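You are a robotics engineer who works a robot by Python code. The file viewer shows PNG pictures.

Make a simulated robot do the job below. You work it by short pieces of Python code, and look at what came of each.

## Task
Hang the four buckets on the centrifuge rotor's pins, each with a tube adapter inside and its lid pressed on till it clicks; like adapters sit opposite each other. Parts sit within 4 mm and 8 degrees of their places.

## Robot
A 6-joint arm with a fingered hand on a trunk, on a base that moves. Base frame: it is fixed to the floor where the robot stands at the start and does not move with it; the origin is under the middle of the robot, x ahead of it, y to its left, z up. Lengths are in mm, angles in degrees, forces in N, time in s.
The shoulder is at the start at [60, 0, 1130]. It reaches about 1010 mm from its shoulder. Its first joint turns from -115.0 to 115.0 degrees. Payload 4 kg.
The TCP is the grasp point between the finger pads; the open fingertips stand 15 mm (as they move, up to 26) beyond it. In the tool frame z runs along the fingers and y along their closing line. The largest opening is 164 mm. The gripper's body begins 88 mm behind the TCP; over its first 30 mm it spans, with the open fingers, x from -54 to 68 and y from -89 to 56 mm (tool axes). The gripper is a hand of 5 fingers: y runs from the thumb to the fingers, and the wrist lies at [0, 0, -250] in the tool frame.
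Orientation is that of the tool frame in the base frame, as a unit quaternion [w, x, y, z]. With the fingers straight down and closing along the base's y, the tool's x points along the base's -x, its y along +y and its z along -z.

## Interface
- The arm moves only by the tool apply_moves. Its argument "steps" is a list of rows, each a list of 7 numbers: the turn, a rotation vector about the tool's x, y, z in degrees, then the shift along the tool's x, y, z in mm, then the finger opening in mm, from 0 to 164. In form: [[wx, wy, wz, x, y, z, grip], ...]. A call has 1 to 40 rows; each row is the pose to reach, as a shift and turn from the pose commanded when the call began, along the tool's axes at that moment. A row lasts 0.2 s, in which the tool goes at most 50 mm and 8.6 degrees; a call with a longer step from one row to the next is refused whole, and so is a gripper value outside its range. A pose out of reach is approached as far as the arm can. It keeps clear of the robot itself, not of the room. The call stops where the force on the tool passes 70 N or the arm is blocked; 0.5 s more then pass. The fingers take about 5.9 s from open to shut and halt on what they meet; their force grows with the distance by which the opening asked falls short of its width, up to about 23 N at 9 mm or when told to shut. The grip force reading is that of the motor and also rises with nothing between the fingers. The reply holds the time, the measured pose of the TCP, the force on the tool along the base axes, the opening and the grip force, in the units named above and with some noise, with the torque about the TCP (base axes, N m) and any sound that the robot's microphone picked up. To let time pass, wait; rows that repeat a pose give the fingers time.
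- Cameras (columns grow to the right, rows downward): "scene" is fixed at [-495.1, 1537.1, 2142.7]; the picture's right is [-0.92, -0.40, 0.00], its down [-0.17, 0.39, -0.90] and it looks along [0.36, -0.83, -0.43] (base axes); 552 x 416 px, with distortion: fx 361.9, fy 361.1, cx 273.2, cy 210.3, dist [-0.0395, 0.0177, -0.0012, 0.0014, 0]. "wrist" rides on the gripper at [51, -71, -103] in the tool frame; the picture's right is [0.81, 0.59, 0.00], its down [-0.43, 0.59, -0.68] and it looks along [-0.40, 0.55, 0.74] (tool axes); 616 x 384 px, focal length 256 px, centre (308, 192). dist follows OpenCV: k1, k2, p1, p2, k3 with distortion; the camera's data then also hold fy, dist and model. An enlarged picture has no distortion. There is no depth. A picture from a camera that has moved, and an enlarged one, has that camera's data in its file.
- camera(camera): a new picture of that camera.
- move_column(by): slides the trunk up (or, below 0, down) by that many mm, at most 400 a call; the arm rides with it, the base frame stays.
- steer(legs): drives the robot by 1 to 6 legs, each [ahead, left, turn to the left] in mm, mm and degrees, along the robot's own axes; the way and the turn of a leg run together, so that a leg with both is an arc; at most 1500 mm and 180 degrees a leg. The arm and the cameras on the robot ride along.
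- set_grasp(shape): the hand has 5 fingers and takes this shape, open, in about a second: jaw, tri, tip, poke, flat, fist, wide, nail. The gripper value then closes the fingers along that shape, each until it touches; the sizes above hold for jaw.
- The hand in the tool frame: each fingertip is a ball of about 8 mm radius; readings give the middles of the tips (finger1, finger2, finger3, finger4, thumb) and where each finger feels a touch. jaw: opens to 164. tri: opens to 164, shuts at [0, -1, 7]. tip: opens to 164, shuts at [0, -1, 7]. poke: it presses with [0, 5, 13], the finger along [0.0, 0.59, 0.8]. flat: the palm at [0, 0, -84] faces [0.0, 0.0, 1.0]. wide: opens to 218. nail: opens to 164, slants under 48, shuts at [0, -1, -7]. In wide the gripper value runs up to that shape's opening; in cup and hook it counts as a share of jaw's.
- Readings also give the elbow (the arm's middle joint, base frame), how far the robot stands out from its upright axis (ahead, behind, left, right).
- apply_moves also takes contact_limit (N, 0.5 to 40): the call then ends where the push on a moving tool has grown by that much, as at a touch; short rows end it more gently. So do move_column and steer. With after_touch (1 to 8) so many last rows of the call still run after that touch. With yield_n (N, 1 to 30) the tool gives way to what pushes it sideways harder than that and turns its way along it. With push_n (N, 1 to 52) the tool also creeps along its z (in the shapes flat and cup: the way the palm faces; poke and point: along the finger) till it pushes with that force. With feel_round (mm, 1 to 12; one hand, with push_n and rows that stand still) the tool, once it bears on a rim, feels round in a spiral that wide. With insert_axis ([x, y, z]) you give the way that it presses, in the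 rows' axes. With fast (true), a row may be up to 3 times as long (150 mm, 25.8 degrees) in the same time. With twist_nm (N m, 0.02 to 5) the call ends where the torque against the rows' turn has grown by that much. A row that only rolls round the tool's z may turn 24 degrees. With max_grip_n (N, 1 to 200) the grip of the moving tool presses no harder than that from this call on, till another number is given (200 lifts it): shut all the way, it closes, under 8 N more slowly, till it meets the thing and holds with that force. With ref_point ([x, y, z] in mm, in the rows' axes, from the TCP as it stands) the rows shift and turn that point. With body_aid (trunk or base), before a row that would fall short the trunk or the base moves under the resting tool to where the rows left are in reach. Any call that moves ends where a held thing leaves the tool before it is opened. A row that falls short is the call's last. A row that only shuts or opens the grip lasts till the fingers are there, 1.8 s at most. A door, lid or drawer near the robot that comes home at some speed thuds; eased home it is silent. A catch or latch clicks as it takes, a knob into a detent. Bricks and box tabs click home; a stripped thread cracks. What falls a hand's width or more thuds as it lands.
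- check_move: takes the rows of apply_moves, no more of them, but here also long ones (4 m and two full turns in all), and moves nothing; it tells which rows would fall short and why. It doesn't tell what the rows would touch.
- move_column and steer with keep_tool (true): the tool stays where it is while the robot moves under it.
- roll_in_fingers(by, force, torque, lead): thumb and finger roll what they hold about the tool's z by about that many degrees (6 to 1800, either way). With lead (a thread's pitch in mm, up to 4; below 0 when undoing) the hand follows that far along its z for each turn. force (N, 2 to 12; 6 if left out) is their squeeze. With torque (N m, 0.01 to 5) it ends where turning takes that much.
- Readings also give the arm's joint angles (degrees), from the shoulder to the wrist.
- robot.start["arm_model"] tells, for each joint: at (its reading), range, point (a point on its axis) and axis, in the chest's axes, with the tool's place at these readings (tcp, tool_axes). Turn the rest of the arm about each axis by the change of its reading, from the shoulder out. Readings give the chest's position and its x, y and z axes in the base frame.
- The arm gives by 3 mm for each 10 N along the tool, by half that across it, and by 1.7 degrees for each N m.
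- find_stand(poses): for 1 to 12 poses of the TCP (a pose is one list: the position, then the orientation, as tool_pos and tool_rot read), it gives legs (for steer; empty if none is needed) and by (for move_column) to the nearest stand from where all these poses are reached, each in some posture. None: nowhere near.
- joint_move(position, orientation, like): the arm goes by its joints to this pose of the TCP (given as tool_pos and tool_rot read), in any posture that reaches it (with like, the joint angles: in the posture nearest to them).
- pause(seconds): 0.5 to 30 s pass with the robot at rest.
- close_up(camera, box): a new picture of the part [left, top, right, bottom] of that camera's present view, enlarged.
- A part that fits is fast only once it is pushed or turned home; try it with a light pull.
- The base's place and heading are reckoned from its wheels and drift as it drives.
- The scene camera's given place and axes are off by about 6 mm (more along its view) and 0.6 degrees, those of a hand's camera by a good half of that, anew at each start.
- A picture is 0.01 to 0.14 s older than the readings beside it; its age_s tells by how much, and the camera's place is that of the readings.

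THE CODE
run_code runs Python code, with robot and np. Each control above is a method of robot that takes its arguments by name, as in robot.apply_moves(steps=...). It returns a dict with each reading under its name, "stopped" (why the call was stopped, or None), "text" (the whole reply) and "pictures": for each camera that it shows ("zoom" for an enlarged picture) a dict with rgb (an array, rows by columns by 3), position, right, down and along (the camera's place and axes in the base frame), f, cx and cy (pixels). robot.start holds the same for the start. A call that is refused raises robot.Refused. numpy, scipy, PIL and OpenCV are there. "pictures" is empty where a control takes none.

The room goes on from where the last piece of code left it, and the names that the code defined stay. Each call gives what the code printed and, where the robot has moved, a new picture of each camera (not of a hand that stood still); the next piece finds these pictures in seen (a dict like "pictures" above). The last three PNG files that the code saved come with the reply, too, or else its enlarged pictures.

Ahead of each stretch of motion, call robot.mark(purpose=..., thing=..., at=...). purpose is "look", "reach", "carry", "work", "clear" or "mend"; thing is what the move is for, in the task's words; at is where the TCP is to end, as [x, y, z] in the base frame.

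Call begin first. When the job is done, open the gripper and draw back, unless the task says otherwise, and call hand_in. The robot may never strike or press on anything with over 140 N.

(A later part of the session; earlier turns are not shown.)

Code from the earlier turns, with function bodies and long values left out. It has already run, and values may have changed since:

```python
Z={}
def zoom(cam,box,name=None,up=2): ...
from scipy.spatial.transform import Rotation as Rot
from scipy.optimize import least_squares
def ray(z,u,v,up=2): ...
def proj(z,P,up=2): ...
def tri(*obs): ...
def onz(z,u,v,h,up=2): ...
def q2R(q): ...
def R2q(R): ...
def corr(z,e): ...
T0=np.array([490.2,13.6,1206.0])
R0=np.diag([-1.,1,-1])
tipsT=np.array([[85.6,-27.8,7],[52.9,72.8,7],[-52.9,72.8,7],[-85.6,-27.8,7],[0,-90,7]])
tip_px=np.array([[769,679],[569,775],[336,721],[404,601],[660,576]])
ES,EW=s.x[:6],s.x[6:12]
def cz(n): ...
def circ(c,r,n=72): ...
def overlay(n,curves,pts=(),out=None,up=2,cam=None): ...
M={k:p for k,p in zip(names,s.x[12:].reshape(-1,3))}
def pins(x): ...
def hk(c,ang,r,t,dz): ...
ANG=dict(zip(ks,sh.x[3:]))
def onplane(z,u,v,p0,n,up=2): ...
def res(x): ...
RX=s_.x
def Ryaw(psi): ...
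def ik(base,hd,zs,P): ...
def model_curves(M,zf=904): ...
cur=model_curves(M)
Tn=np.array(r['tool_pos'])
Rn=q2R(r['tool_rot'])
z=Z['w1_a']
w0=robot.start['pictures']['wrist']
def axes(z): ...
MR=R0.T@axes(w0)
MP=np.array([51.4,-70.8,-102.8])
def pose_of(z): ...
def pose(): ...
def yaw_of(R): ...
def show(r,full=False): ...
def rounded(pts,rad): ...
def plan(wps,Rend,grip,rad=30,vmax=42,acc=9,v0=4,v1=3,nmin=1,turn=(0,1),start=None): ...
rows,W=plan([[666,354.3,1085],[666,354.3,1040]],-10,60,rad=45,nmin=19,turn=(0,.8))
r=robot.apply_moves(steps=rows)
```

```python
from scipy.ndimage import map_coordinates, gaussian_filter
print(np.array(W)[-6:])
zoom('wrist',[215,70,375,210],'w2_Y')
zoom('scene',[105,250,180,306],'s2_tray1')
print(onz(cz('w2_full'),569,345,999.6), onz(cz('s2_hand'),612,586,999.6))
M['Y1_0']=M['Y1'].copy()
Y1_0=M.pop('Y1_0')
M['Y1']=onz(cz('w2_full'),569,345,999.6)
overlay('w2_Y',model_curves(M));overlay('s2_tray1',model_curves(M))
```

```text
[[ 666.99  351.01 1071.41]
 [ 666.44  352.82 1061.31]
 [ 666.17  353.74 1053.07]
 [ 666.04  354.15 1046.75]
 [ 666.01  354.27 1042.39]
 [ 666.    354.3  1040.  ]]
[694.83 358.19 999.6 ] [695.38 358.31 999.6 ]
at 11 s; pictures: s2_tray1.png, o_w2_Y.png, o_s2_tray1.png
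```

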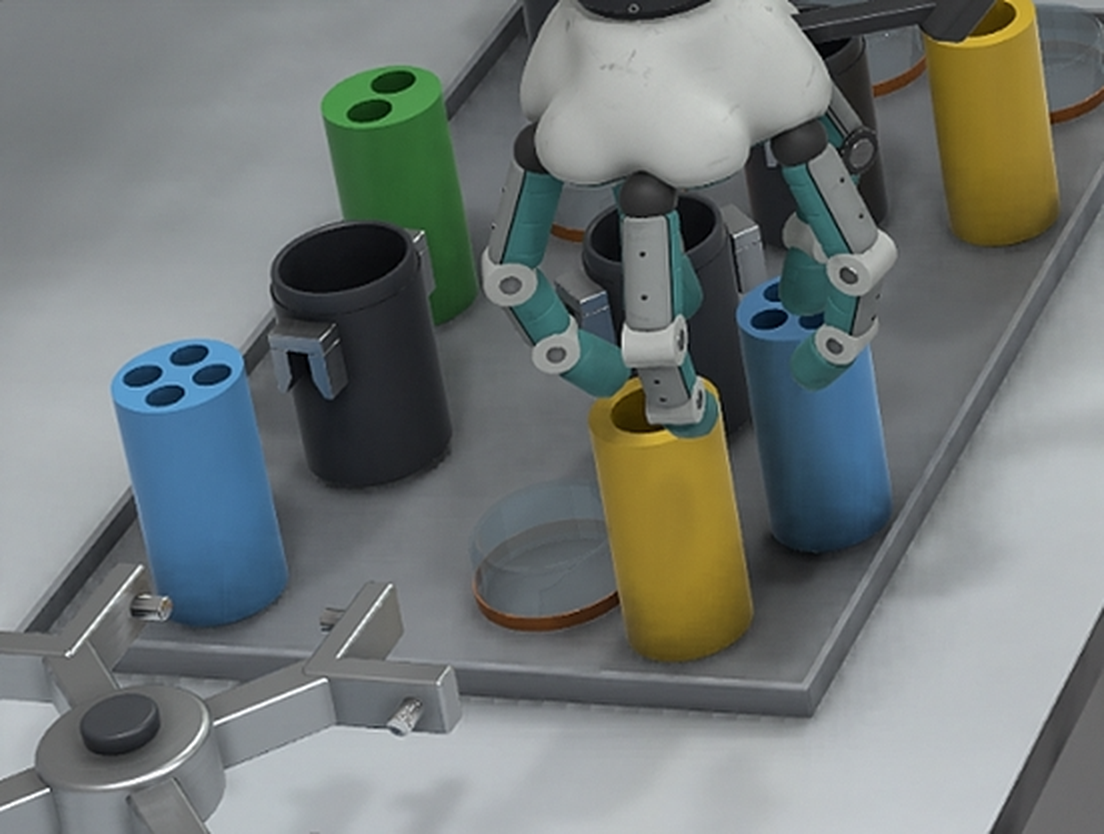

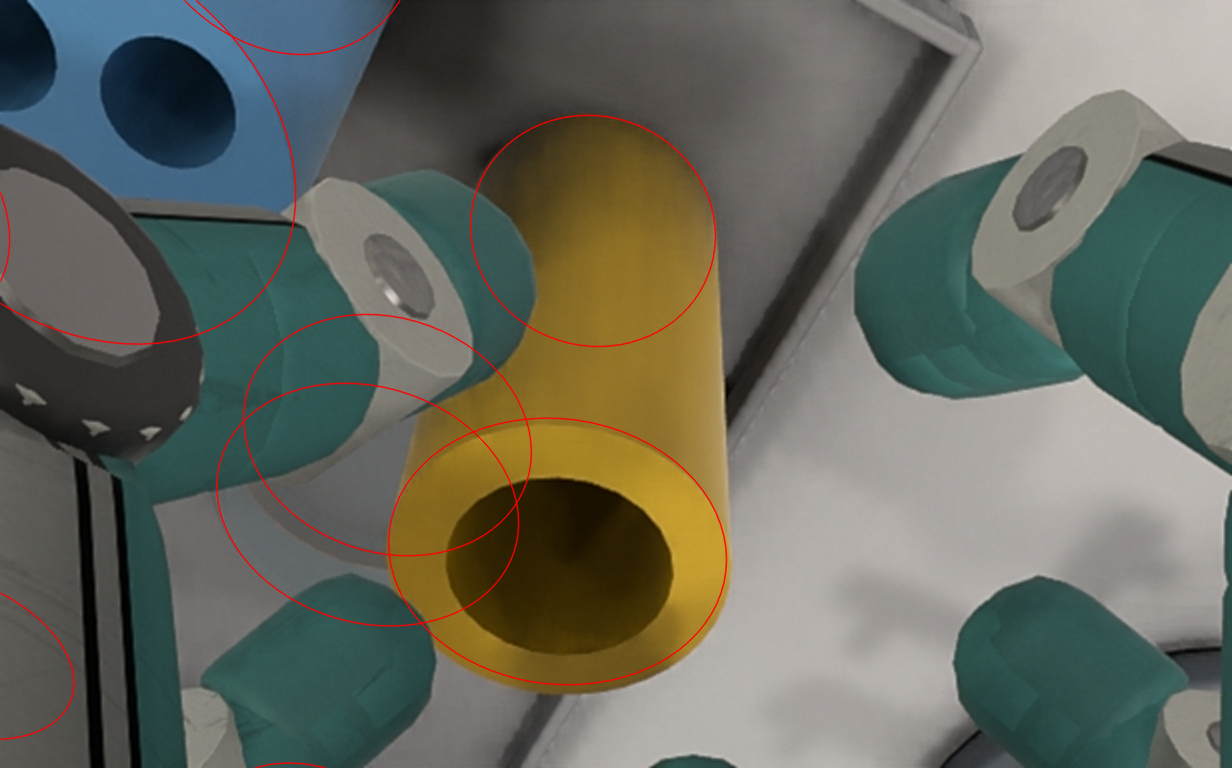

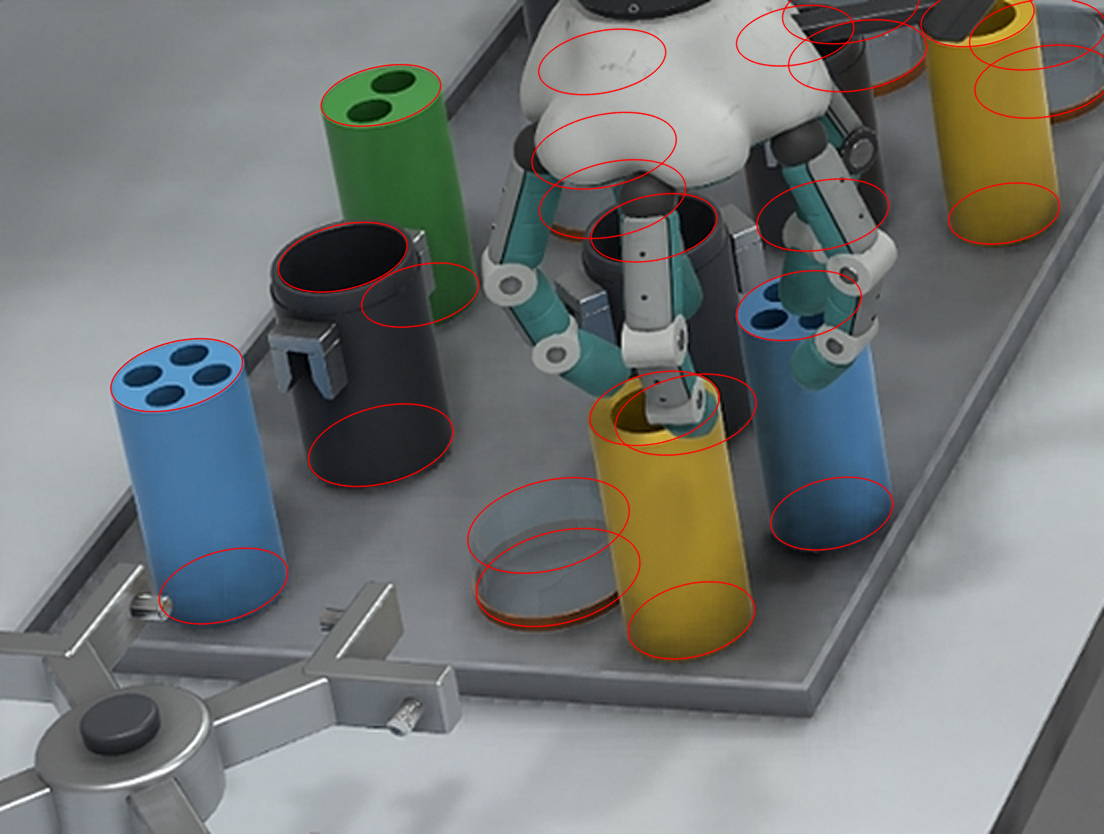

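```python
T,R=pose()
for az,side,pxs in [(44,1,[(477,469),(520,534)]),(188,-1,[(794,459),(779,526)]),(188,0,[(748,338),(760,548)]),(44,0,[(568,553),(503,345)])]:
    a=np.radians(az);e=np.array([np.cos(a),np.sin(a),0]);t=np.array([-e[1],e[0],0])
    for px in pxs:
        p=onplane(cz('s2_hand'),*px,T+t*side*10,t)-T;print(az,px,round(p@e,1),round(-p[2],1))
for az,side,pxs in [(54,1,[(371,604),(349,681)]),(198,-1,[(720,569),(752,641)]),(198,0,[(648,463)]),(54,0,[(424,481)])]:
    a=np.radians(az);e=np.array([np.cos(a),np.sin(a),0]);t=np.array([-e[1],e[0],0])
    for px in pxs:
        p=onplane(cz('s_hand'),*px,T0+t*side*10,t)-T0;print('open',az,px,round(p@e,1),round(-p[2],1))
def edges(z,P,search=4,thr=4,sign=0):
    # P: ordered 3D curve. returns subpixel edge points (1x px), normals, index
    if '_g' not in z: z['_g']=gaussian_filter(np.sqrt(z['rgb'].astype(float)+4)*20,(0.8,0.8,0))
    g=z['_g'];p=proj(z,P,1);tn=np.gradient(p,axis=0);tn/=np.linalg.norm(tn,axis=1)[:,None];nn=np.stack([tn[:,1],-tn[:,0]],1)
    ss=np.arange(-search,search+.01,.25);out=[]
    for i in range(len(p)):
        q=p[i]+ss[:,None]*nn[i]
        if q.min()<2 or q[:,0].max()>g.shape[1]-2 or q[:,1].max()>g.shape[0]-2: continue
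        v=np.stack([map_coordinates(g[...,c],[q[:,1]-.5,q[:,0]-.5],order=1) for c in range(3)],1)
        d=np.linalg.norm(v[4:]-v[:-4],axis=1)/np.sqrt(3);j=np.argmax(d)
        if j in(0,len(d)-1) or d[j]<thr: continue
        lo,hi=max(j-3,0),min(j+4,len(d));w=np.maximum(d[lo:hi]-.6*d[j],0)
        out.append((i,*(p[i]+nn[i]*(ss[2:-2][lo:hi]@w/w.sum())),*nn[i]))
    return np.array(out).reshape(-1,5)
def arc(c,r,a0=0,a1=360,n=60):
    a=np.radians(np.linspace(a0,a1,n));return np.array(c)+np.stack([r*np.cos(a),r*np.sin(a),0*a],1)
def azim(z,c): d=z['position']-np.array(c);return np.degrees(np.arctan2(d[1],d[0]))
zoom('wrist',[45,15,270,190],'w2_b')
# features: (view, object, kind)
F=[]
for v,objs in {'s_tray1':'Y0 B1 B2 G kA kB kC','s_tray2':'Y2 G kA kB kC kD B1 Y0','w_tray1':'Y0 B1 B2 kA kB','w_tray2':'Y2','w1_a':'Y0 B1 kA','w1_b':'B2 kB','w2_Y':'Y1','w2_b':'B1 kA','s2_tray1':'Y1'}.items():
    for o in objs.split(): F+=[(v,o,'top'),(v,o,'bot')]
F=[f for f in F if f not in [('w_tray1','kB','bot'),('s_tray2','Y0','bot')]]
OB={k:M[k][:2].copy() for k in 'Y1 Y2 B1 B2 G kA kB kC kD'.split()};OB['Y0']=Y1_0[:2].copy();on=list(OB)
def vgroup(v): return 's' if v[0]=='s' else v.split('_')[0]
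def shift(z,d):
    o=dict(z);Q=Rot.from_rotvec(np.radians(d[3:6])).as_matrix()
    o['position']=z['position']+d[:3]
    for k in('right','down','along'):o[k]=Q@z[k]
    return o
def unpack(x):
    return dict(es=x[:6],ew=x[6:12],w=x[12:18],w1=x[18:24],w2=x[24:30],zt=x[30],zr=x[31],zf=x[32],ra=x[33],ri=x[34],ro=x[35],xy=dict(zip(on,x[36:].reshape(-1,2))))
def camx(v,u):
    g=vgroup(v);return corr(v,u['es']) if g=='s' else shift(corr(v,u['ew']),u[g])
def curve(f,u):
    v,o,k=f;c=u['xy'][o];az=azim(Z[v],[*OB[o],0])
    if k=='top': return arc([*c,u['zr'] if o[0]=='k' else u['zt']],u['ri'] if o[0]=='k' else u['ra'])
    return arc([*c,u['zf']],u['ro'] if o[0]=='k' else u['ra'],az-75,az+75,24)
x=np.r_[ES,EW,np.zeros(18),999.6,991.5,904,22.3,23,26,np.concatenate([OB[k] for k in on])]
for it,srch in enumerate((5,3,2.5)):
    u=unpack(x);cams={v:camx(v,u) for v in set(f[0] for f in F)}
    E=[edges(cams[f[0]],curve(f,u),srch) for f in F]
    def res(x):
        u=unpack(x);cams={v:camx(v,u) for v in set(f[0] for f in F)}
        r=[u['es']/[6,6,10,.6,.6,.6],u['ew']/[3,3,5,.35,.35,.35],u['w']/[4,4,.5,.04,.04,.4],u['w1']/[.3,.3,.3,.03,.03,.03],u['w2']/[.3,.3,.3,.03,.03,.03]]
        for f,e in zip(F,E):
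            d=((proj(cams[f[0]],curve(f,u)[e[:,0].astype(int)],1)-e[:,1:3])*e[:,3:5]).sum(1)
            r.append(np.sign(d)*np.sqrt(np.log1p((d/.4)**2))*(.4 if f[2]=='top' else .2))
        return np.concatenate(r)
    s=least_squares(res,x,x_scale='jac',max_nfev=25);x=s.x
u=unpack(x);sd=np.sqrt(np.diag(np.linalg.inv(s.jac.T@s.jac)))
for k,v in u.items():print(k,v)
print(sd[:36],np.median(np.abs(s.fun[30:])))
```

```text
44 (477, 469) 65.8 -39.2
44 (520, 534) 55.2 -7.3
188 (794, 459) 62.3 -39.2
188 (779, 526) 51.5 -6.9
188 (748, 338) 43.6 -83.1
188 (760, 548) 34.7 13.3
44 (568, 553) 40.1 12.0
44 (503, 345) 49.6 -83.9
open 54 (371, 604) 75.2 -46.1
open 54 (349, 681) 86.9 -15.1
open 198 (720, 569) 75.0 -46.6
open 198 (752, 641) 86.4 -15.0
open 198 (648, 463) 46.1 -87.2
open 54 (424, 481) 45.9 -88.3
es [-2.37  3.3   5.83 -0.3   0.73 -0.13]
ew [ 0.63  0.17 -3.3  -0.3   0.44 -0.07]
w [ 1.45 -0.41 -0.11 -0.    0.01 -0.18]
w1 [-0.   -0.01  0.13  0.   -0.    0.01]
w2 [-0.01  0.01 -0.08  0.   -0.   -0.  ]
zt 1003.4656549732998
zr 994.9734433008309
zf 907.8138948185092
ra 22.446778172577865
ri 22.745151496556744
ro 25.98911279655337
xy {'Y1': array([692.93, 359.97]), 'Y2': array([749.55,  96.57]), 'B1': array([686.35, 287.26]), 'B2': array([864.68, 411.99]), 'G': array([929.11, 238.01]), 'kA': array([778.64, 259.5 ]), 'kB': array([873.12, 321.55]), 'kC': array([817.38, 127.82]), 'kD': array([980.82,  70.64]), 'Y0': array([663.4 , 354.08])}
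[4.71 3.49 5.46 0.06 0.15 0.09 1.21 2.32 2.64 0.05 0.13 0.13 1.13 1.03
 0.39 0.04 0.03 0.06 0.3  0.29 0.26 0.03 0.03 0.03 0.3  0.29 0.28 0.03
 0.03 0.03 3.34 3.35 3.4  0.06 0.06 0.21] 0.1746178383934312
at 11 s; pictures: w2_b.png
```

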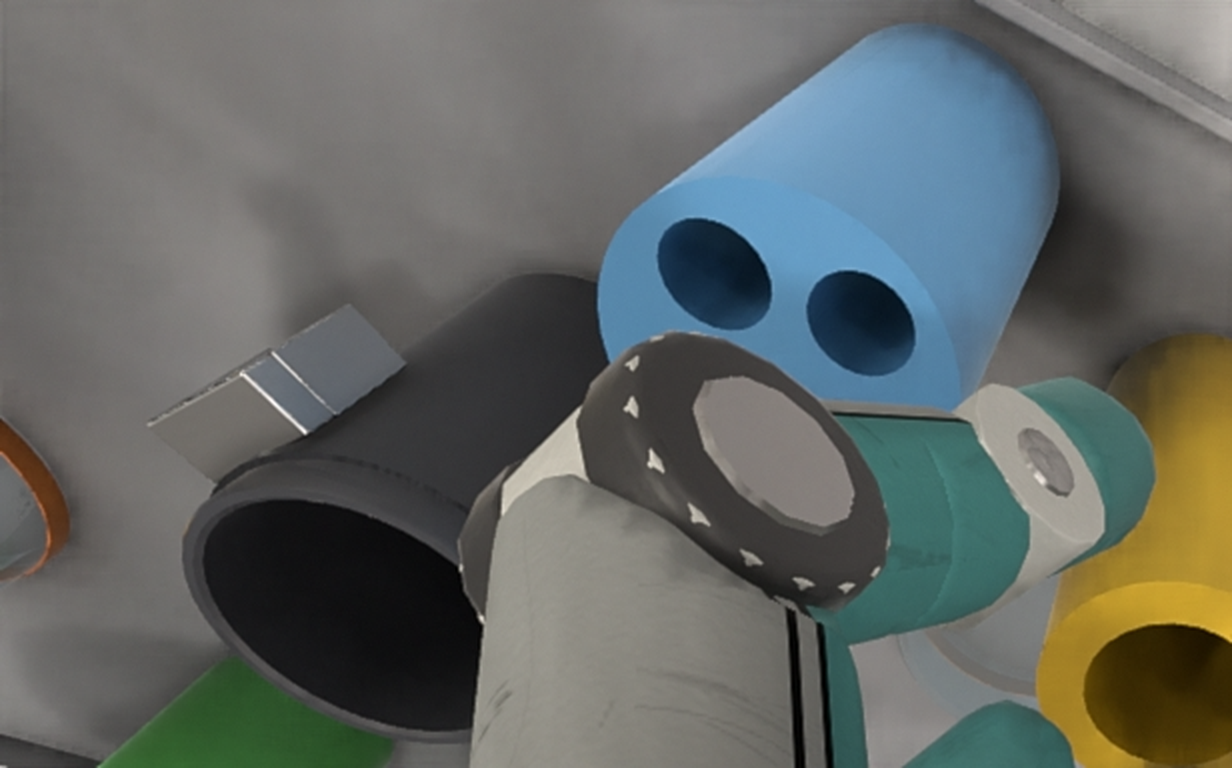

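```python
zoom('wrist',[205,85,415,235],'w2_tips')
FAZ=np.radians([-18,54,126,198,270])
def finger(opening):
    r=opening/2+8;tip=np.array([r,7.]);base=np.array([46,-88.]);L=[50.5,33.5,23.5]
    def fk(q):
        a=np.cumsum([q[0],-q[1],-.62*q[1]]);return base+np.cumsum(np.array(L)[:,None]*np.stack([np.sin(a),np.cos(a)],1),0)
    q=least_squares(lambda q:fk(q)[-1]-tip,[.4,.7]).x
    return np.vstack([base,fk(q)])
print(finger(60),finger(164))
def hand_pts(T,R,opening):
    f=finger(opening)
    return np.array([[T+R@np.array([r*np.cos(a),r*np.sin(a),z]) for r,z in f] for a in FAZ])
HP={'s_hand':hand_pts(*pose_of(Z['w_full']),164),'s1_hand':hand_pts(*pose_of(Z['w1_a']),164),'s2_hand':hand_pts(*pose_of(Z['w2_full']),60)}
HP['w2_tips']=HP['s2_hand'];HP['w1_rotor']=HP['s1_hand']
def tipsil(z,h,rad,span=80):
    c=h[-1];v=c-z['position'];v/=np.linalg.norm(v);d=h[-1]-h[-2];d-=v*(d@v);d/=np.linalg.norm(d);e=np.cross(v,d)
    a=np.radians(np.linspace(-span,span,17));return c+rad*(np.cos(a)[:,None]*d+np.sin(a)[:,None]*e)
for v in ('w2_tips','s2_hand','s1_hand'):
    cam=camx(v,u);overlay(v,[tipsil(cam,h,9,180) for h in HP[v]]+list(HP[v]),cam=cam)
```

```text
[[ 46.   -88.  ]
 [ 65.42 -41.38]
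 [ 54.54  -9.7 ]
 [ 38.     7.  ]] [[ 46.   -88.  ]
 [ 77.07 -48.19]
 [ 87.55 -16.37]
 [ 90.     7.  ]]
at 11 s; pictures: o_w2_tips.png, o_s2_hand.png, o_s1_hand.png
```

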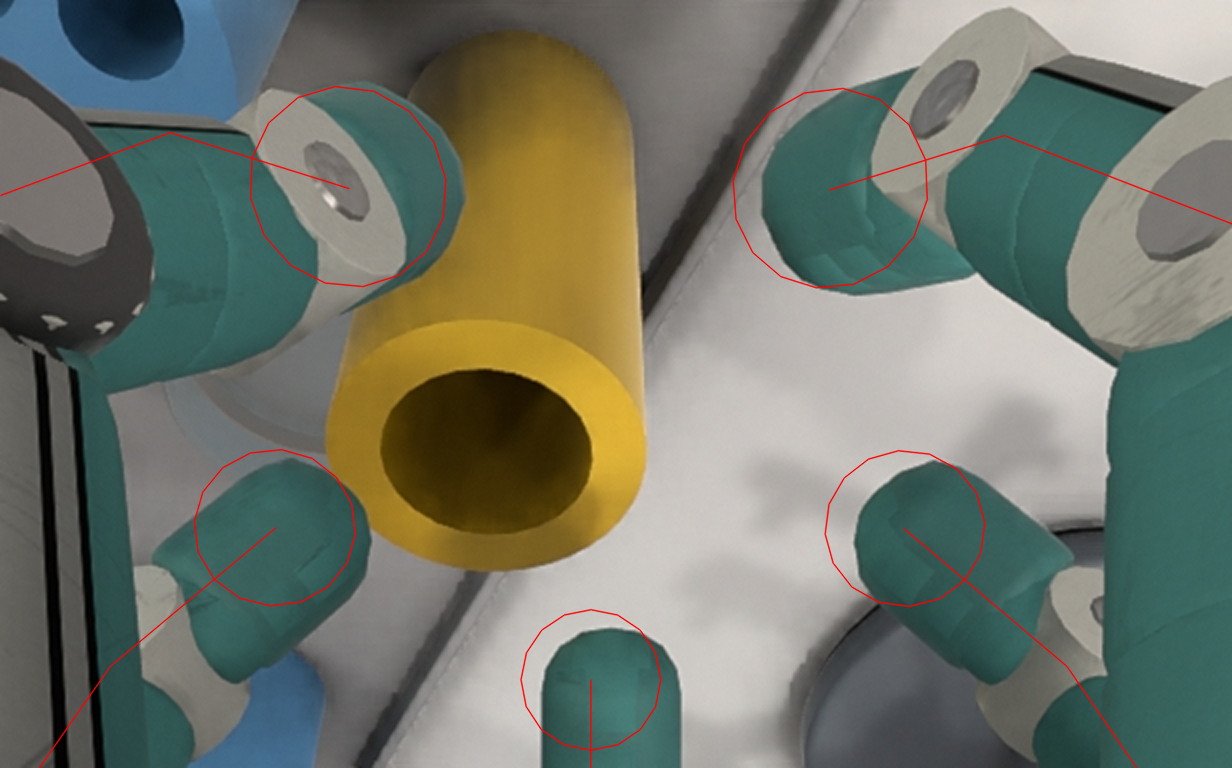

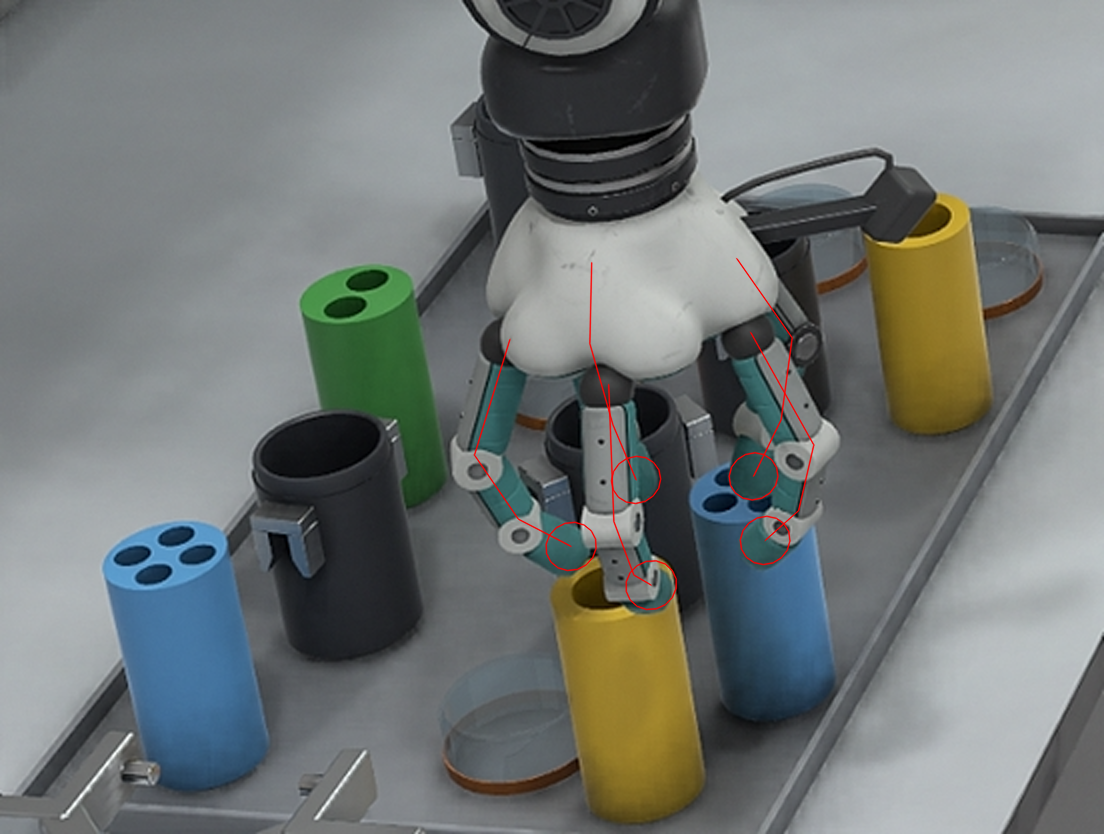

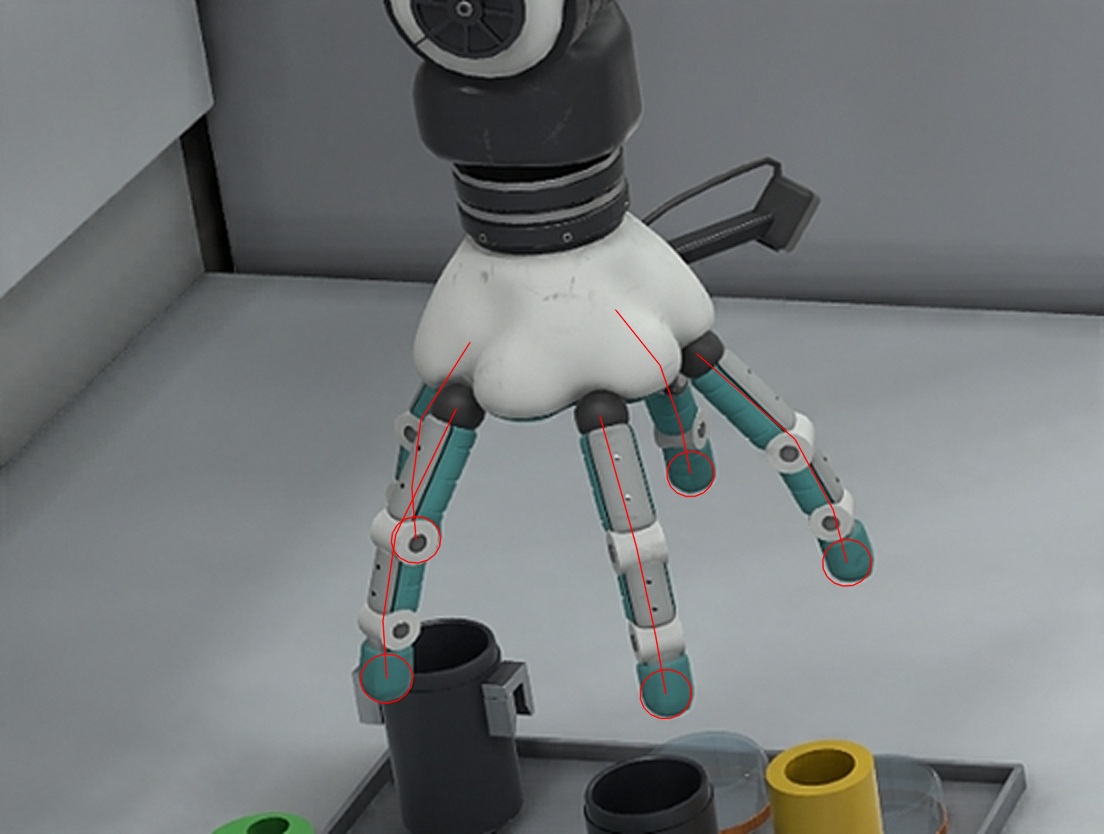

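```python
print(pose()[0],pose_of(Z['w2_full'])[0],pose_of(r['pictures']['wrist'])[0] if r['pictures'] else None)
HO=[('w2_tips',None,[(4,3,372,187),(0,3,855,193),(3,3,295,536),(1,3,931,537),(2,3,611,695)],3),
('s2_hand','w2',[(0,3,764,545),(2,3,569,552),(4,3,753,478),(1,3,648,590),(1,0,606,386),(0,0,748,337)],2),
('s1_hand','w1',[(0,3,849,559),(1,3,667,692),(2,3,386,677),(4,3,691,470),(2,0,457,406),(1,0,601,414),(0,0,701,353)],2),
('s_hand','w',[(i,3,*tip_px[i]) for i in range(5)],2),
('w1_rotor',None,[(2,3,318,684)],5)]
CP={'w':Z['w_full']['position'],'w1':Z['w1_a']['position'],'w2':Z['w2_full']['position']}
for it,srch in enumerate((2.5,2.5)):
    u=unpack(x);cams={v:camx(v,u) for v in set(f[0] for f in F)}
    E=[edges(cams[f[0]],curve(f,u),srch) for f in F]
    def res(x):
        u=unpack(x);cams={v:camx(v,u) for v in set(f[0] for f in F)}
        r=[u['es']/[6,6,10,.6,.6,.6],u['ew']/[3,3,5,.35,.35,.35],u['w']/[4,4,1,.1,.1,.4],u['w1']/[1,1,1,.1,.1,.1],u['w2']/[.5,.5,.5,.1,.1,.1]]
        for v,g,o,sg in HO:
            c=camx(v,u)
            for i,j,a,b in o:
                P=HP[v][i,j]
                if g: P=CP[g]+u[g][:3]+Rot.from_rotvec(np.radians(u[g][3:])).apply(P-CP[g])
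                r.append((proj(c,P)-[a,b])/sg)
        for f,e in zip(F,E):
            d=((proj(cams[f[0]],curve(f,u)[e[:,0].astype(int)],1)-e[:,1:3])*e[:,3:5]).sum(1)
            r.append(np.sign(d)*np.sqrt(np.log1p((d/.4)**2))*(.6 if f[2]=='top' else .3))
        return np.concatenate(r)
    s=least_squares(res,x,x_scale='jac',max_nfev=40);x=s.x
u=unpack(x);sd=np.sqrt(np.diag(np.linalg.inv(s.jac.T@s.jac)))
for k,v in u.items():print(k,v)
print(sd[:36],np.median(np.abs(s.fun[78:])));print(s.fun[30:78])
```

```text
[ 663.6   352.12 1042.35] [ 663.6   352.12 1042.35] None
es [-5.24  5.3  14.78 -0.29  0.73 -0.12]
ew [-1.98 -1.02 -2.32 -0.26  0.44 -0.01]
w [ 2.39  0.41 -0.18  0.01  0.03 -0.1 ]
w1 [-0.18 -0.16 -0.19  0.02  0.03  0.06]
w2 [ 0.3   0.8  -0.42 -0.04 -0.09 -0.02]
zt 1002.1954390141872
zr 993.721286976977
zf 906.8277865440156
ra 22.375418759323107
ri 22.679613289886763
ro 25.918050373113296
xy {'Y1': array([694.67, 358.19]), 'Y2': array([751.17,  95.55]), 'B1': array([688.09, 285.78]), 'B2': array([865.8 , 410.05]), 'G': array([930.1 , 236.57]), 'kA': array([780.1 , 258.03]), 'kB': array([874.25, 319.88]), 'kC': array([818.73, 126.75]), 'kD': array([981.69,  69.7 ]), 'Y0': array([665.16, 352.43])}
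[3.32 1.52 3.64 0.04 0.11 0.06 0.44 0.32 0.33 0.06 0.1  0.1  0.92 0.83
 0.45 0.06 0.06 0.08 0.43 0.41 0.41 0.06 0.06 0.07 0.3  0.39 0.36 0.07
 0.06 0.07 0.4  0.42 0.55 0.05 0.05 0.15] 0.2647503782368723
[ 0.17  2.11  1.41  0.52 -0.23 -0.15 -0.52 -0.29 -0.11 -2.32 -0.11 -1.19
 -0.11 -1.77 -0.41  0.02  0.62 -1.22  0.29 -0.05  0.64 -1.67  0.18  1.01
  0.39  0.47  0.57  0.34  0.5   1.13  0.    0.04  0.09 -0.38 -1.42 -1.08
  0.13  0.14 -0.1  -0.22  0.15  0.94  0.35  0.64  0.53  0.83 -0.86 -1.09]
at 11 s; pictures: none, as the robot has not moved
```

```python
ES,EW=u['es'].copy(),u['ew'].copy();ZT,ZR,ZF=u['zt'],u['zr'],u['zf'];U0=u
for k,p in u['xy'].items():
    if k!='Y0': M[k]=np.array([*p,ZR if k[0]=='k' else ZT])
M.pop('cap');M.pop('corner')
def fitcurves(items,x0,prior,searches=(5,3,2.5),thr=4,sig=.5):
    # items: list of (cam, fn(x)->3D curve, weight)
    x=np.array(x0,float)
    for sr_ in searches:
        E=[edges(c,fn(x),sr_,thr) for c,fn,w in items]
        def res(y):
            r=[(y-x0)/prior]
            for (c,fn,w),e in zip(items,E):
                if len(e)==0: continue
                d=((proj(c,fn(y)[e[:,0].astype(int)],1)-e[:,1:3])*e[:,3:5]).sum(1)
                r.append(np.sign(d)*np.sqrt(np.log1p((d/(sig*max(1,sr_/3)))**2))*w)
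            return np.concatenate(r)
        s=least_squares(res,x,x_scale='jac',max_nfev=60);x=s.x
    return x,np.sqrt(np.diag(np.linalg.inv(s.jac.T@s.jac))),[len(e) for e in E]
s1,s2=cz('s_tray1'),cz('s_tray2')
M['L1']=onz(s1,559,582,ZF);M['L2']=onz(s2,391,466,ZF);M['L3']=onz(s2,638,323,ZF);M['L4']=onz(s2,825,349,ZF)
overlay('s_tray2',model_curves(M,ZF))
ro=[('s_rotor',1,569,224),('s_rotor',2,369,298),('s_rotor',4,337,517),('s_rotor',7,791,332),('s_rotor',5,501,534),('s_rotor',0,721,234),
('w1_rotor',1,329,335),('w1_rotor',6,938,405),('w1_rotor',4,648,640),('w1_rotor',3,404,617),('w1_rotor',0,538,236),('w1_rotor',5,839,569)]
def res(x):
    P=pins(x);return np.concatenate([proj(cz(n),P[i])-[u_,v] for n,i,u_,v in ro])
s_=least_squares(res,RX);RX=s_.x;print(RX,s_.fun)
for k,v in M.items():print(k,v)
def obstacles(skip=()):
    O=[]
    for k,p in M.items():
        if k in skip: continue
        if k[0] in 'YBG': O.append((k,p[0],p[1],22.5,p[2]))
        if k[0]=='L': O.append((k,p[0],p[1],29.5,p[2]+24))
        if k[0]=='k':
            O.append((k,p[0],p[1],26.3,p[2]))
            for sg in(1,-1):
                for t in(-6,6):
                    h=hk(p,ANG[k],sg*32,t,-10.5);O.append((k+'h',h[0],h[1],6.5,h[2]))
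    return O
def hand_spheres(T,R,opening,_c={}):
    if opening not in _c:
        H=hand_pts(np.zeros(3),np.eye(3),opening);S=[]
        for i,h in enumerate(H):
            rr=[12,15 if i==4 else 13,11.5,9]
            for j in range(3):
                for t in np.linspace(0,1,6): S.append([*(h[j]*(1-t)+h[j+1]*t),rr[j]*(1-t)+rr[j+1]*t])
        S.append([56,-77,-118,22])
        _c[opening]=np.array(S)
    S=_c[opening];return T+S[:,:3]@R.T,S[:,3]
def clearance(T,psi,opening,skip=()):
    P,rr=hand_spheres(np.array(T,float),Ryaw(psi) if np.isscalar(psi) else psi,opening);best=(1e9,'')
    for k,x_,y_,rad,zt in obstacles(skip):
        dr=np.hypot(P[:,0]-x_,P[:,1]-y_)-rad;dz=P[:,2]-zt
        d=(np.hypot(np.maximum(dr,0),np.maximum(dz,0))+np.minimum(np.maximum(dr,dz),0)-rr).min()
        best=min(best,(round(float(d),1),k))
    return best
ps=range(-72,1,6);print(list(ps))
for k,z_,op,skip in [('Y1',1001,58,['Y1']),('L1',928,70,['Y1','L1']),('Y2',1001,58,['Y2']),('L3',928,70,['Y2','L3']),('L4',928,70,['Y2','L4']),('B2',1001,58,['B2']),('L2',928,70,['L2','kD','kA']),('L2',928,70,['L2','kD','kA','kC'])]:
    print(k,[clearance([*M[k][:2],z_],p,op,skip)[0] for p in ps])
```

```text
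[ 718.49  582.26 1005.38  -73.26   77.67   28.67] [-0.47 -1.9  -2.13  1.8  -1.1   0.12 -2.12  0.25 -0.64 -3.53 -0.36 -0.48
 -0.81  0.4   1.55 -1.33  0.38 -1.38 -0.76 -1.59  2.67 -0.24  0.27 -0.65]
Y1 [ 694.67  358.19 1002.2 ]
B1 [ 688.09  285.78 1002.2 ]
B2 [ 865.8   410.05 1002.2 ]
kA [780.1  258.03 993.72]
kB [874.25 319.88 993.72]
Y2 [ 751.17   95.55 1002.2 ]
kC [818.73 126.75 993.72]
kD [981.69  69.7  993.72]
G [ 930.1   236.57 1002.2 ]
L1 [754.54 358.7  906.83]
L2 [904.64 152.31 906.83]
L3 [881.04  23.39 906.83]
L4 [794.73   8.55 906.83]
[-72, -66, -60, -54, -48, -42, -36, -30, -24, -18, -12, -6, 0]
Y1 [-6.4, -5.2, -2.9, 0.7, 5.1, 10.0, 6.4, 1.8, -2.1, -4.8, -6.0, -6.8, -6.4]
L1 [2.1, -1.5, -3.4, -7.1, -11.1, -9.5, -5.6, -2.2, 2.7, 8.6, 11.0, 5.1, 0.1]
Y2 [7.0, 10.9, 8.0, 4.6, 1.9, -0.2, -1.4, -1.8, -1.5, -0.6, 1.2, 3.8, 7.0]
L3 [-5.3, -3.0, 0.1, 4.4, 7.4, 0.6, -5.4, -9.1, -7.9, -5.3, -6.0, -6.2, -5.3]
L4 [5.6, 1.1, -2.2, -4.8, -6.0, -6.2, -5.3, -3.0, 0.1, 4.4, 9.6, 11.0, 5.6]
B2 [8.7, 8.4, 8.8, 9.9, 11.9, 14.5, 17.7, 17.8, 14.8, 12.4, 10.8, 9.8, 8.7]
L2 [-19.7, -17.5, -13.3, -15.5, -14.5, -10.8, -5.3, 1.0, -1.9, -8.1, -13.4, -16.9, -17.7]
L2 [-2.9, -8.8, -13.3, -15.5, -14.5, -10.8, -5.3, 1.0, 7.9, 14.9, 10.7, 3.7, -2.9]
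at 11 s; pictures: o_s_tray2.png
```

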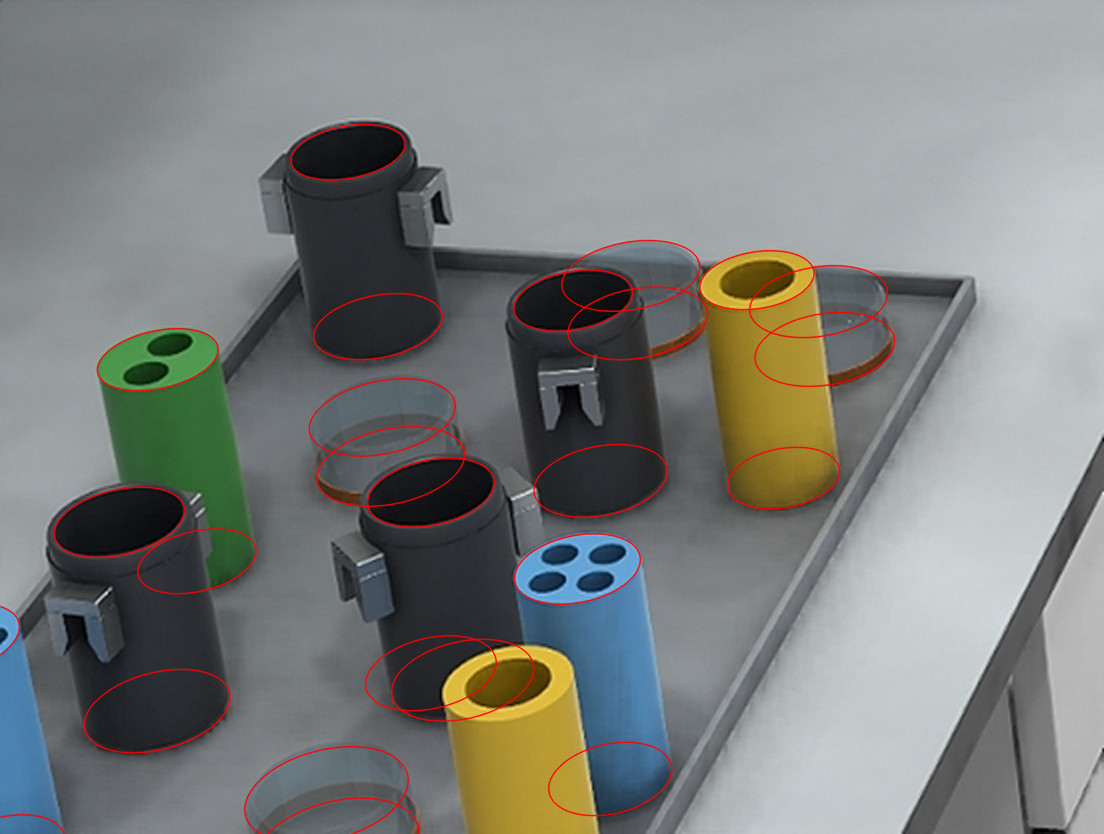

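```python
import re,ast
last=r
def cmd_pose():
    g=float(np.clip(last['opening'],0,164));tips=np.array(last['fingertips']);rng=np.random.default_rng(0);A=[];B=[]
    for i in range(10):
        d=rng.uniform(-60,60,3)
        t=robot.check_move(steps=[[0,0,0,*map(float,d),g]])['text']
        m=re.search(r'base frame\): (\[\[.*?\]\])',t)
        if m: A.append(tips+d);B.append(np.array(ast.literal_eval(m.group(1))))
    A=np.vstack(A);B=np.vstack(B);Q,rs=Rot.align_vectors(B-B.mean(0),A-A.mean(0))
    return B.mean(0)-Q.apply(A.mean(0)),Q.as_matrix(),rs/np.sqrt(len(A))
Tc,Rc,rs=cmd_pose();print('cmd',Tc,yaw_of(Rc),np.degrees(Rc[:2,2]),rs)
def go(wps,Rend,grip,kw={},**a):
    global last
    rows,W=plan(wps,Rend,grip,**a)
    last=robot.apply_moves(steps=rows,**kw);print(len(rows),'rows');show(last);return last
p=M['Y1']
robot.mark(purpose='reach',thing='yellow tube adapter',at=[695,358,1002])
go([[p[0]-.3,p[1]-.8,1032],[p[0]-.3,p[1]-.8,1002.3]],-41,60,rad=16,turn=(0,.62),acc=6)
Tc,Rc,rs=cmd_pose();print('cmd',Tc,yaw_of(Rc),np.degrees(Rc[:2,2]),rs)
zoom('wrist',[148,50,468,250],'w3');overlay('w3',model_curves(M,ZF))
zoom('scene',[115,245,185,298],'s3')
```

```text
cmd [ 664.36  354.15 1041.07] -10.06397939787398 [0.11 0.01] 0.8863203238065223
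8 rows
clock: 12.7
tool_pos: [696.6, 358.2, 1001.9]
wrist_force: [-0.7, -0.6, 0.2]
moment: [0.01, -0.03, 0.01]
opening: 59.7
grip_force: 0.0
fingertips: [[36.9, -12.4, 6.0], [21.8, 31.0, 6.9], [-21.9, 30.9, 7.1], [-36.1, -10.7, 6.9], [-0.7, -38.4, 7.4]]
joint angles: [-11.5, 36.6, 0.0, 114.8, 0.2, 28.5, -20.5]
joints allow a turn about the tool's z of: [190.0, -150.0]
=> T [ 694.57  359.27 1001.22] yaw -40.73 tilt [-0.04 -0.03] stopped None
cmd [ 695.34  359.63 1001.09] -41.01929598720713 [0.31 0.06] 0.8810741194318573
at 13 s; pictures: scene, wrist, w3.png, o_w3.png, s3.png
```

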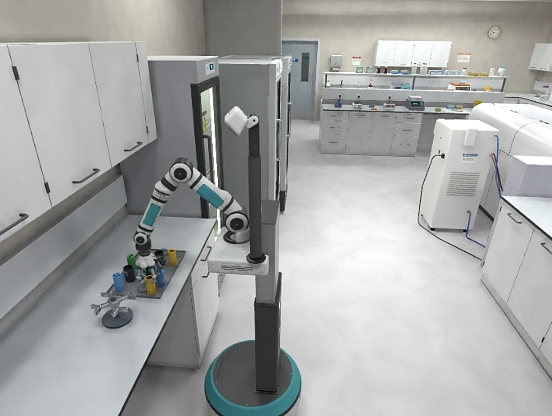

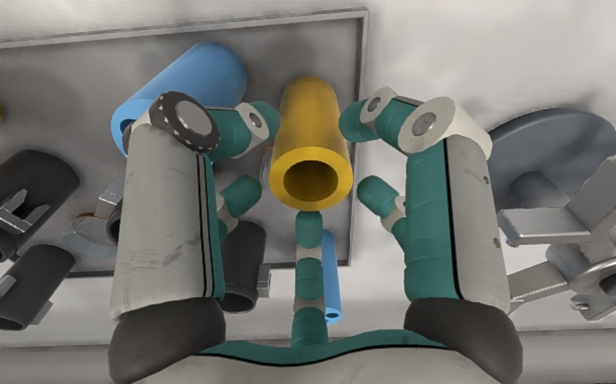

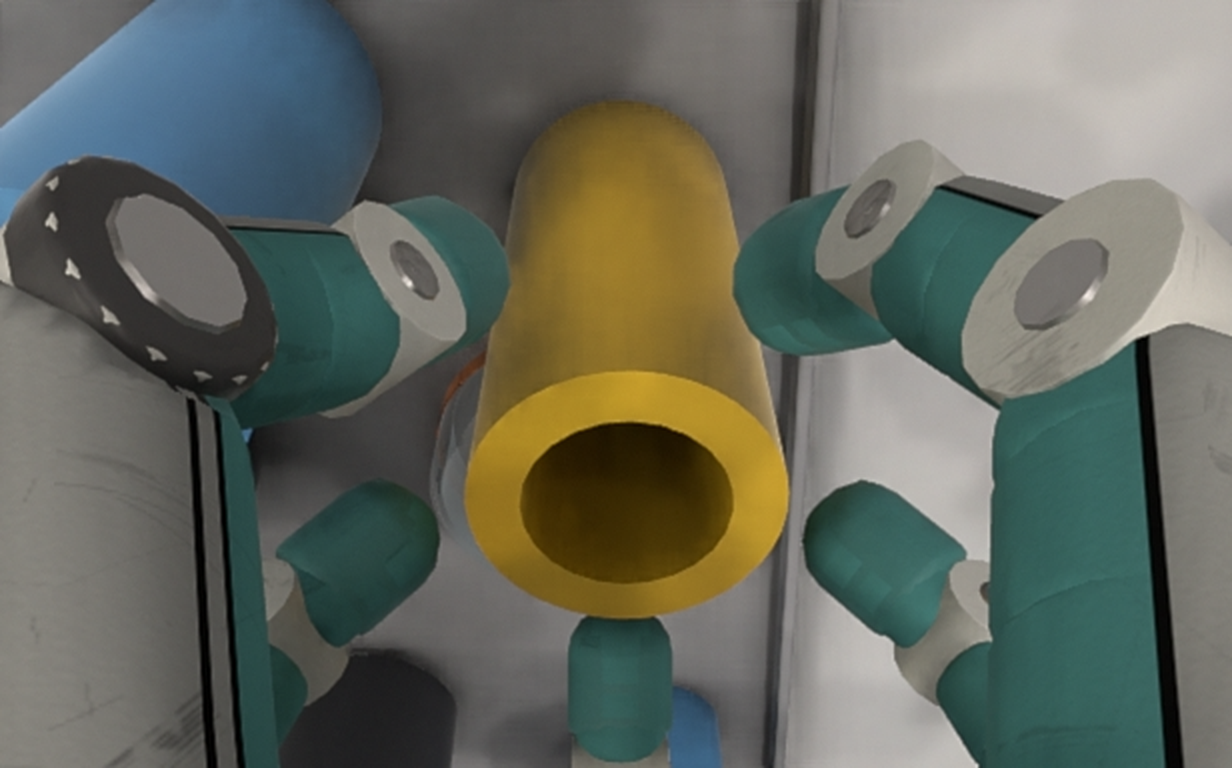

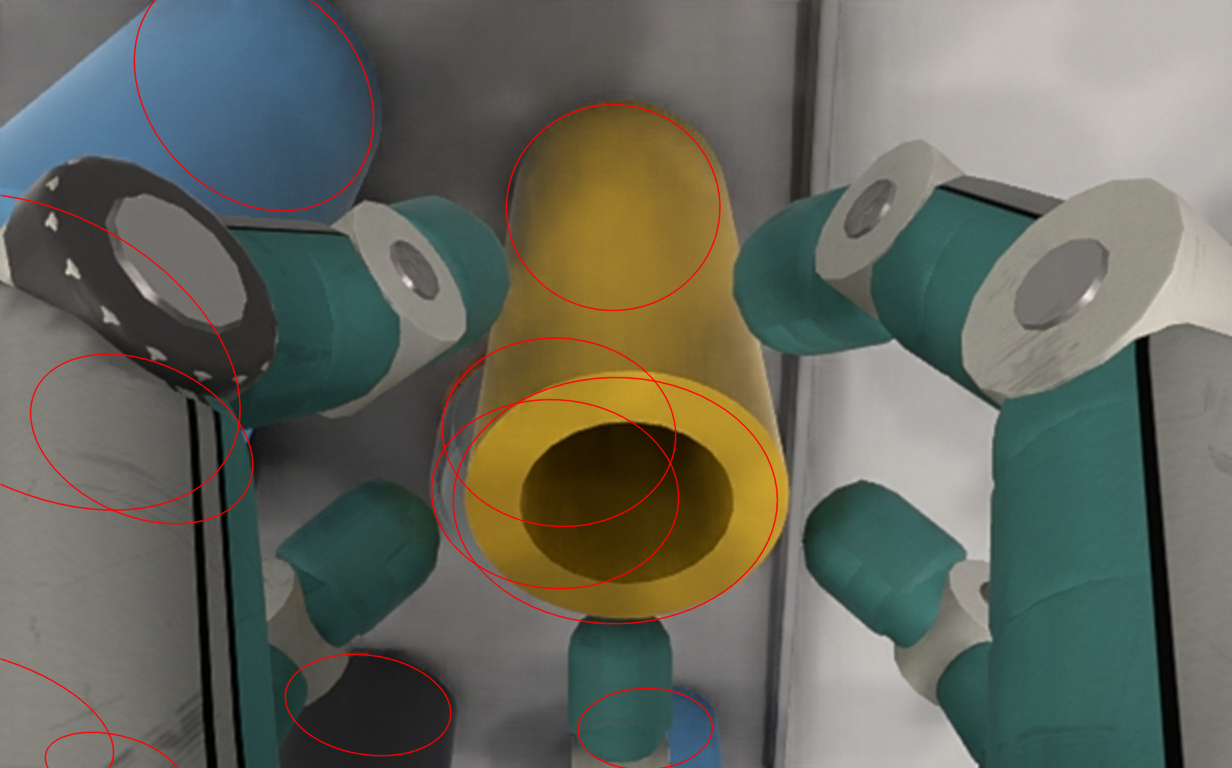

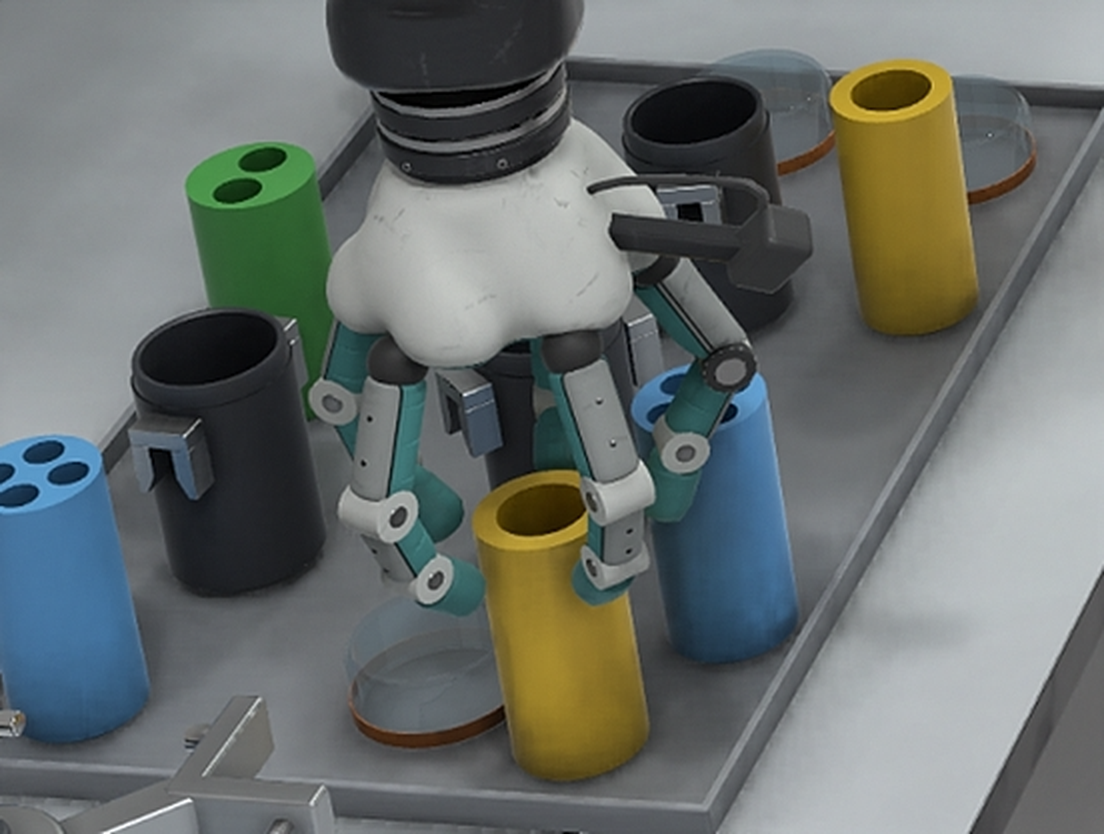

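```python
last=robot.apply_moves(steps=[[0,0,0,.5,.4,0,52],[0,0,0,.5,.4,0,30],[0,0,0,.5,.4,0,30]],max_grip_n=14);show(last)
def toolcam(n):
    z=Z[n];o=dict(z);o['position']=MP.copy();o['right'],o['down'],o['along']=MR.T
    o=corr(o,EW)
    # upright hand frame H: = base axes at yaw 0, origin TCP
    for k in('position','right','down','along'):o[k]=R0@o[k]
    return o
def tcirc(c,tx,ty,dz,r,a0=0,a1=360,n=60):
    Q=Rot.from_rotvec([-ty,tx,0],degrees=True)
    return np.array(c)+Q.apply(arc([0,0,dz],r,a0,a1,n))
def silh(cam,c,tx,ty,z0,z1,r,side,n=20):
    Q=Rot.from_rotvec([-ty,tx,0],degrees=True);d=Q.inv().apply(cam['position']-np.array(c))
    a=np.arctan2(d[1],d[0])+side*np.arccos(r/np.hypot(d[0],d[1]))
    return np.array(c)+Q.apply(np.stack([np.full(n,r*np.cos(a)),np.full(n,r*np.sin(a)),np.linspace(z0,z1,n)],1))
HA=ZT-ZF;RA=22.38
def adapter_in_hand(n,x0=(0,0,0,0,0),searches=(10,5,3,2.5)):
    cam=toolcam(n)
    it=[(cam,lambda y:tcirc(y[:3],y[3],y[4],0,RA),1),(cam,lambda y:tcirc(y[:3],y[3],y[4],-HA,RA,234-72,234+72,30),1),
        (cam,lambda y:silh(cam,y[:3],y[3],y[4],-HA,-55,RA,1,10),1),(cam,lambda y:silh(cam,y[:3],y[3],y[4],-HA,-55,RA,-1,10),1)]
    y,sd,ne=fitcurves(it,np.array(x0,float),np.array([5,5,5,5,5.]),searches)
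    overlay(n,[f(y) for c,f,w in it],cam=cam);print('in hand',y,sd,ne);return y
ya=adapter_in_hand('w3')
zoom('wrist',[228,65,388,225],'w4');ya=adapter_in_hand('w4')
```

```text
clock: 14.7
tool_pos: [694.0, 358.7, 1001.3]
wrist_force: [0.3, 0.1, 0.3]
mean force: [-0.04, -0.04, 0.01]
moment: [-0.02, 0.03, -0.03]
opening: 40.3
grip_force: 13.7
fingertips: [[26.1, -8.4, 6.7], [15.7, 22.3, 5.9], [-15.9, 21.5, 6.9], [-26.3, -8.0, 6.4], [0.1, -26.7, 6.3]]
touch: [[21.3, -6.9, 6.6], [12.0, 18.8, 6.1], [-13.5, 17.3, 5.5], [-21.1, -6.7, 6.2], [1.1, -22.4, 6.1]]
joint angles: [-11.6, 36.6, 0.0, 114.8, 0.2, 28.5, -20.4]
joints allow a turn about the tool's z of: [190.0, -150.0]
=> T [ 693.69  359.59 1001.25] yaw -40.78 tilt [-0.04  0.03] stopped None
in hand [-0.65  0.06 -0.14 -0.03  0.09] [0.05 0.07 0.1  0.04 0.04] [58, 30, 7, 8]
in hand [ 0.2   0.1   0.83 -0.03  0.46] [0.04 0.05 0.08 0.03 0.03] [59, 30, 8, 9]
at 15 s; pictures: scene, wrist, o_w3.png, w4.png, o_w4.png
```

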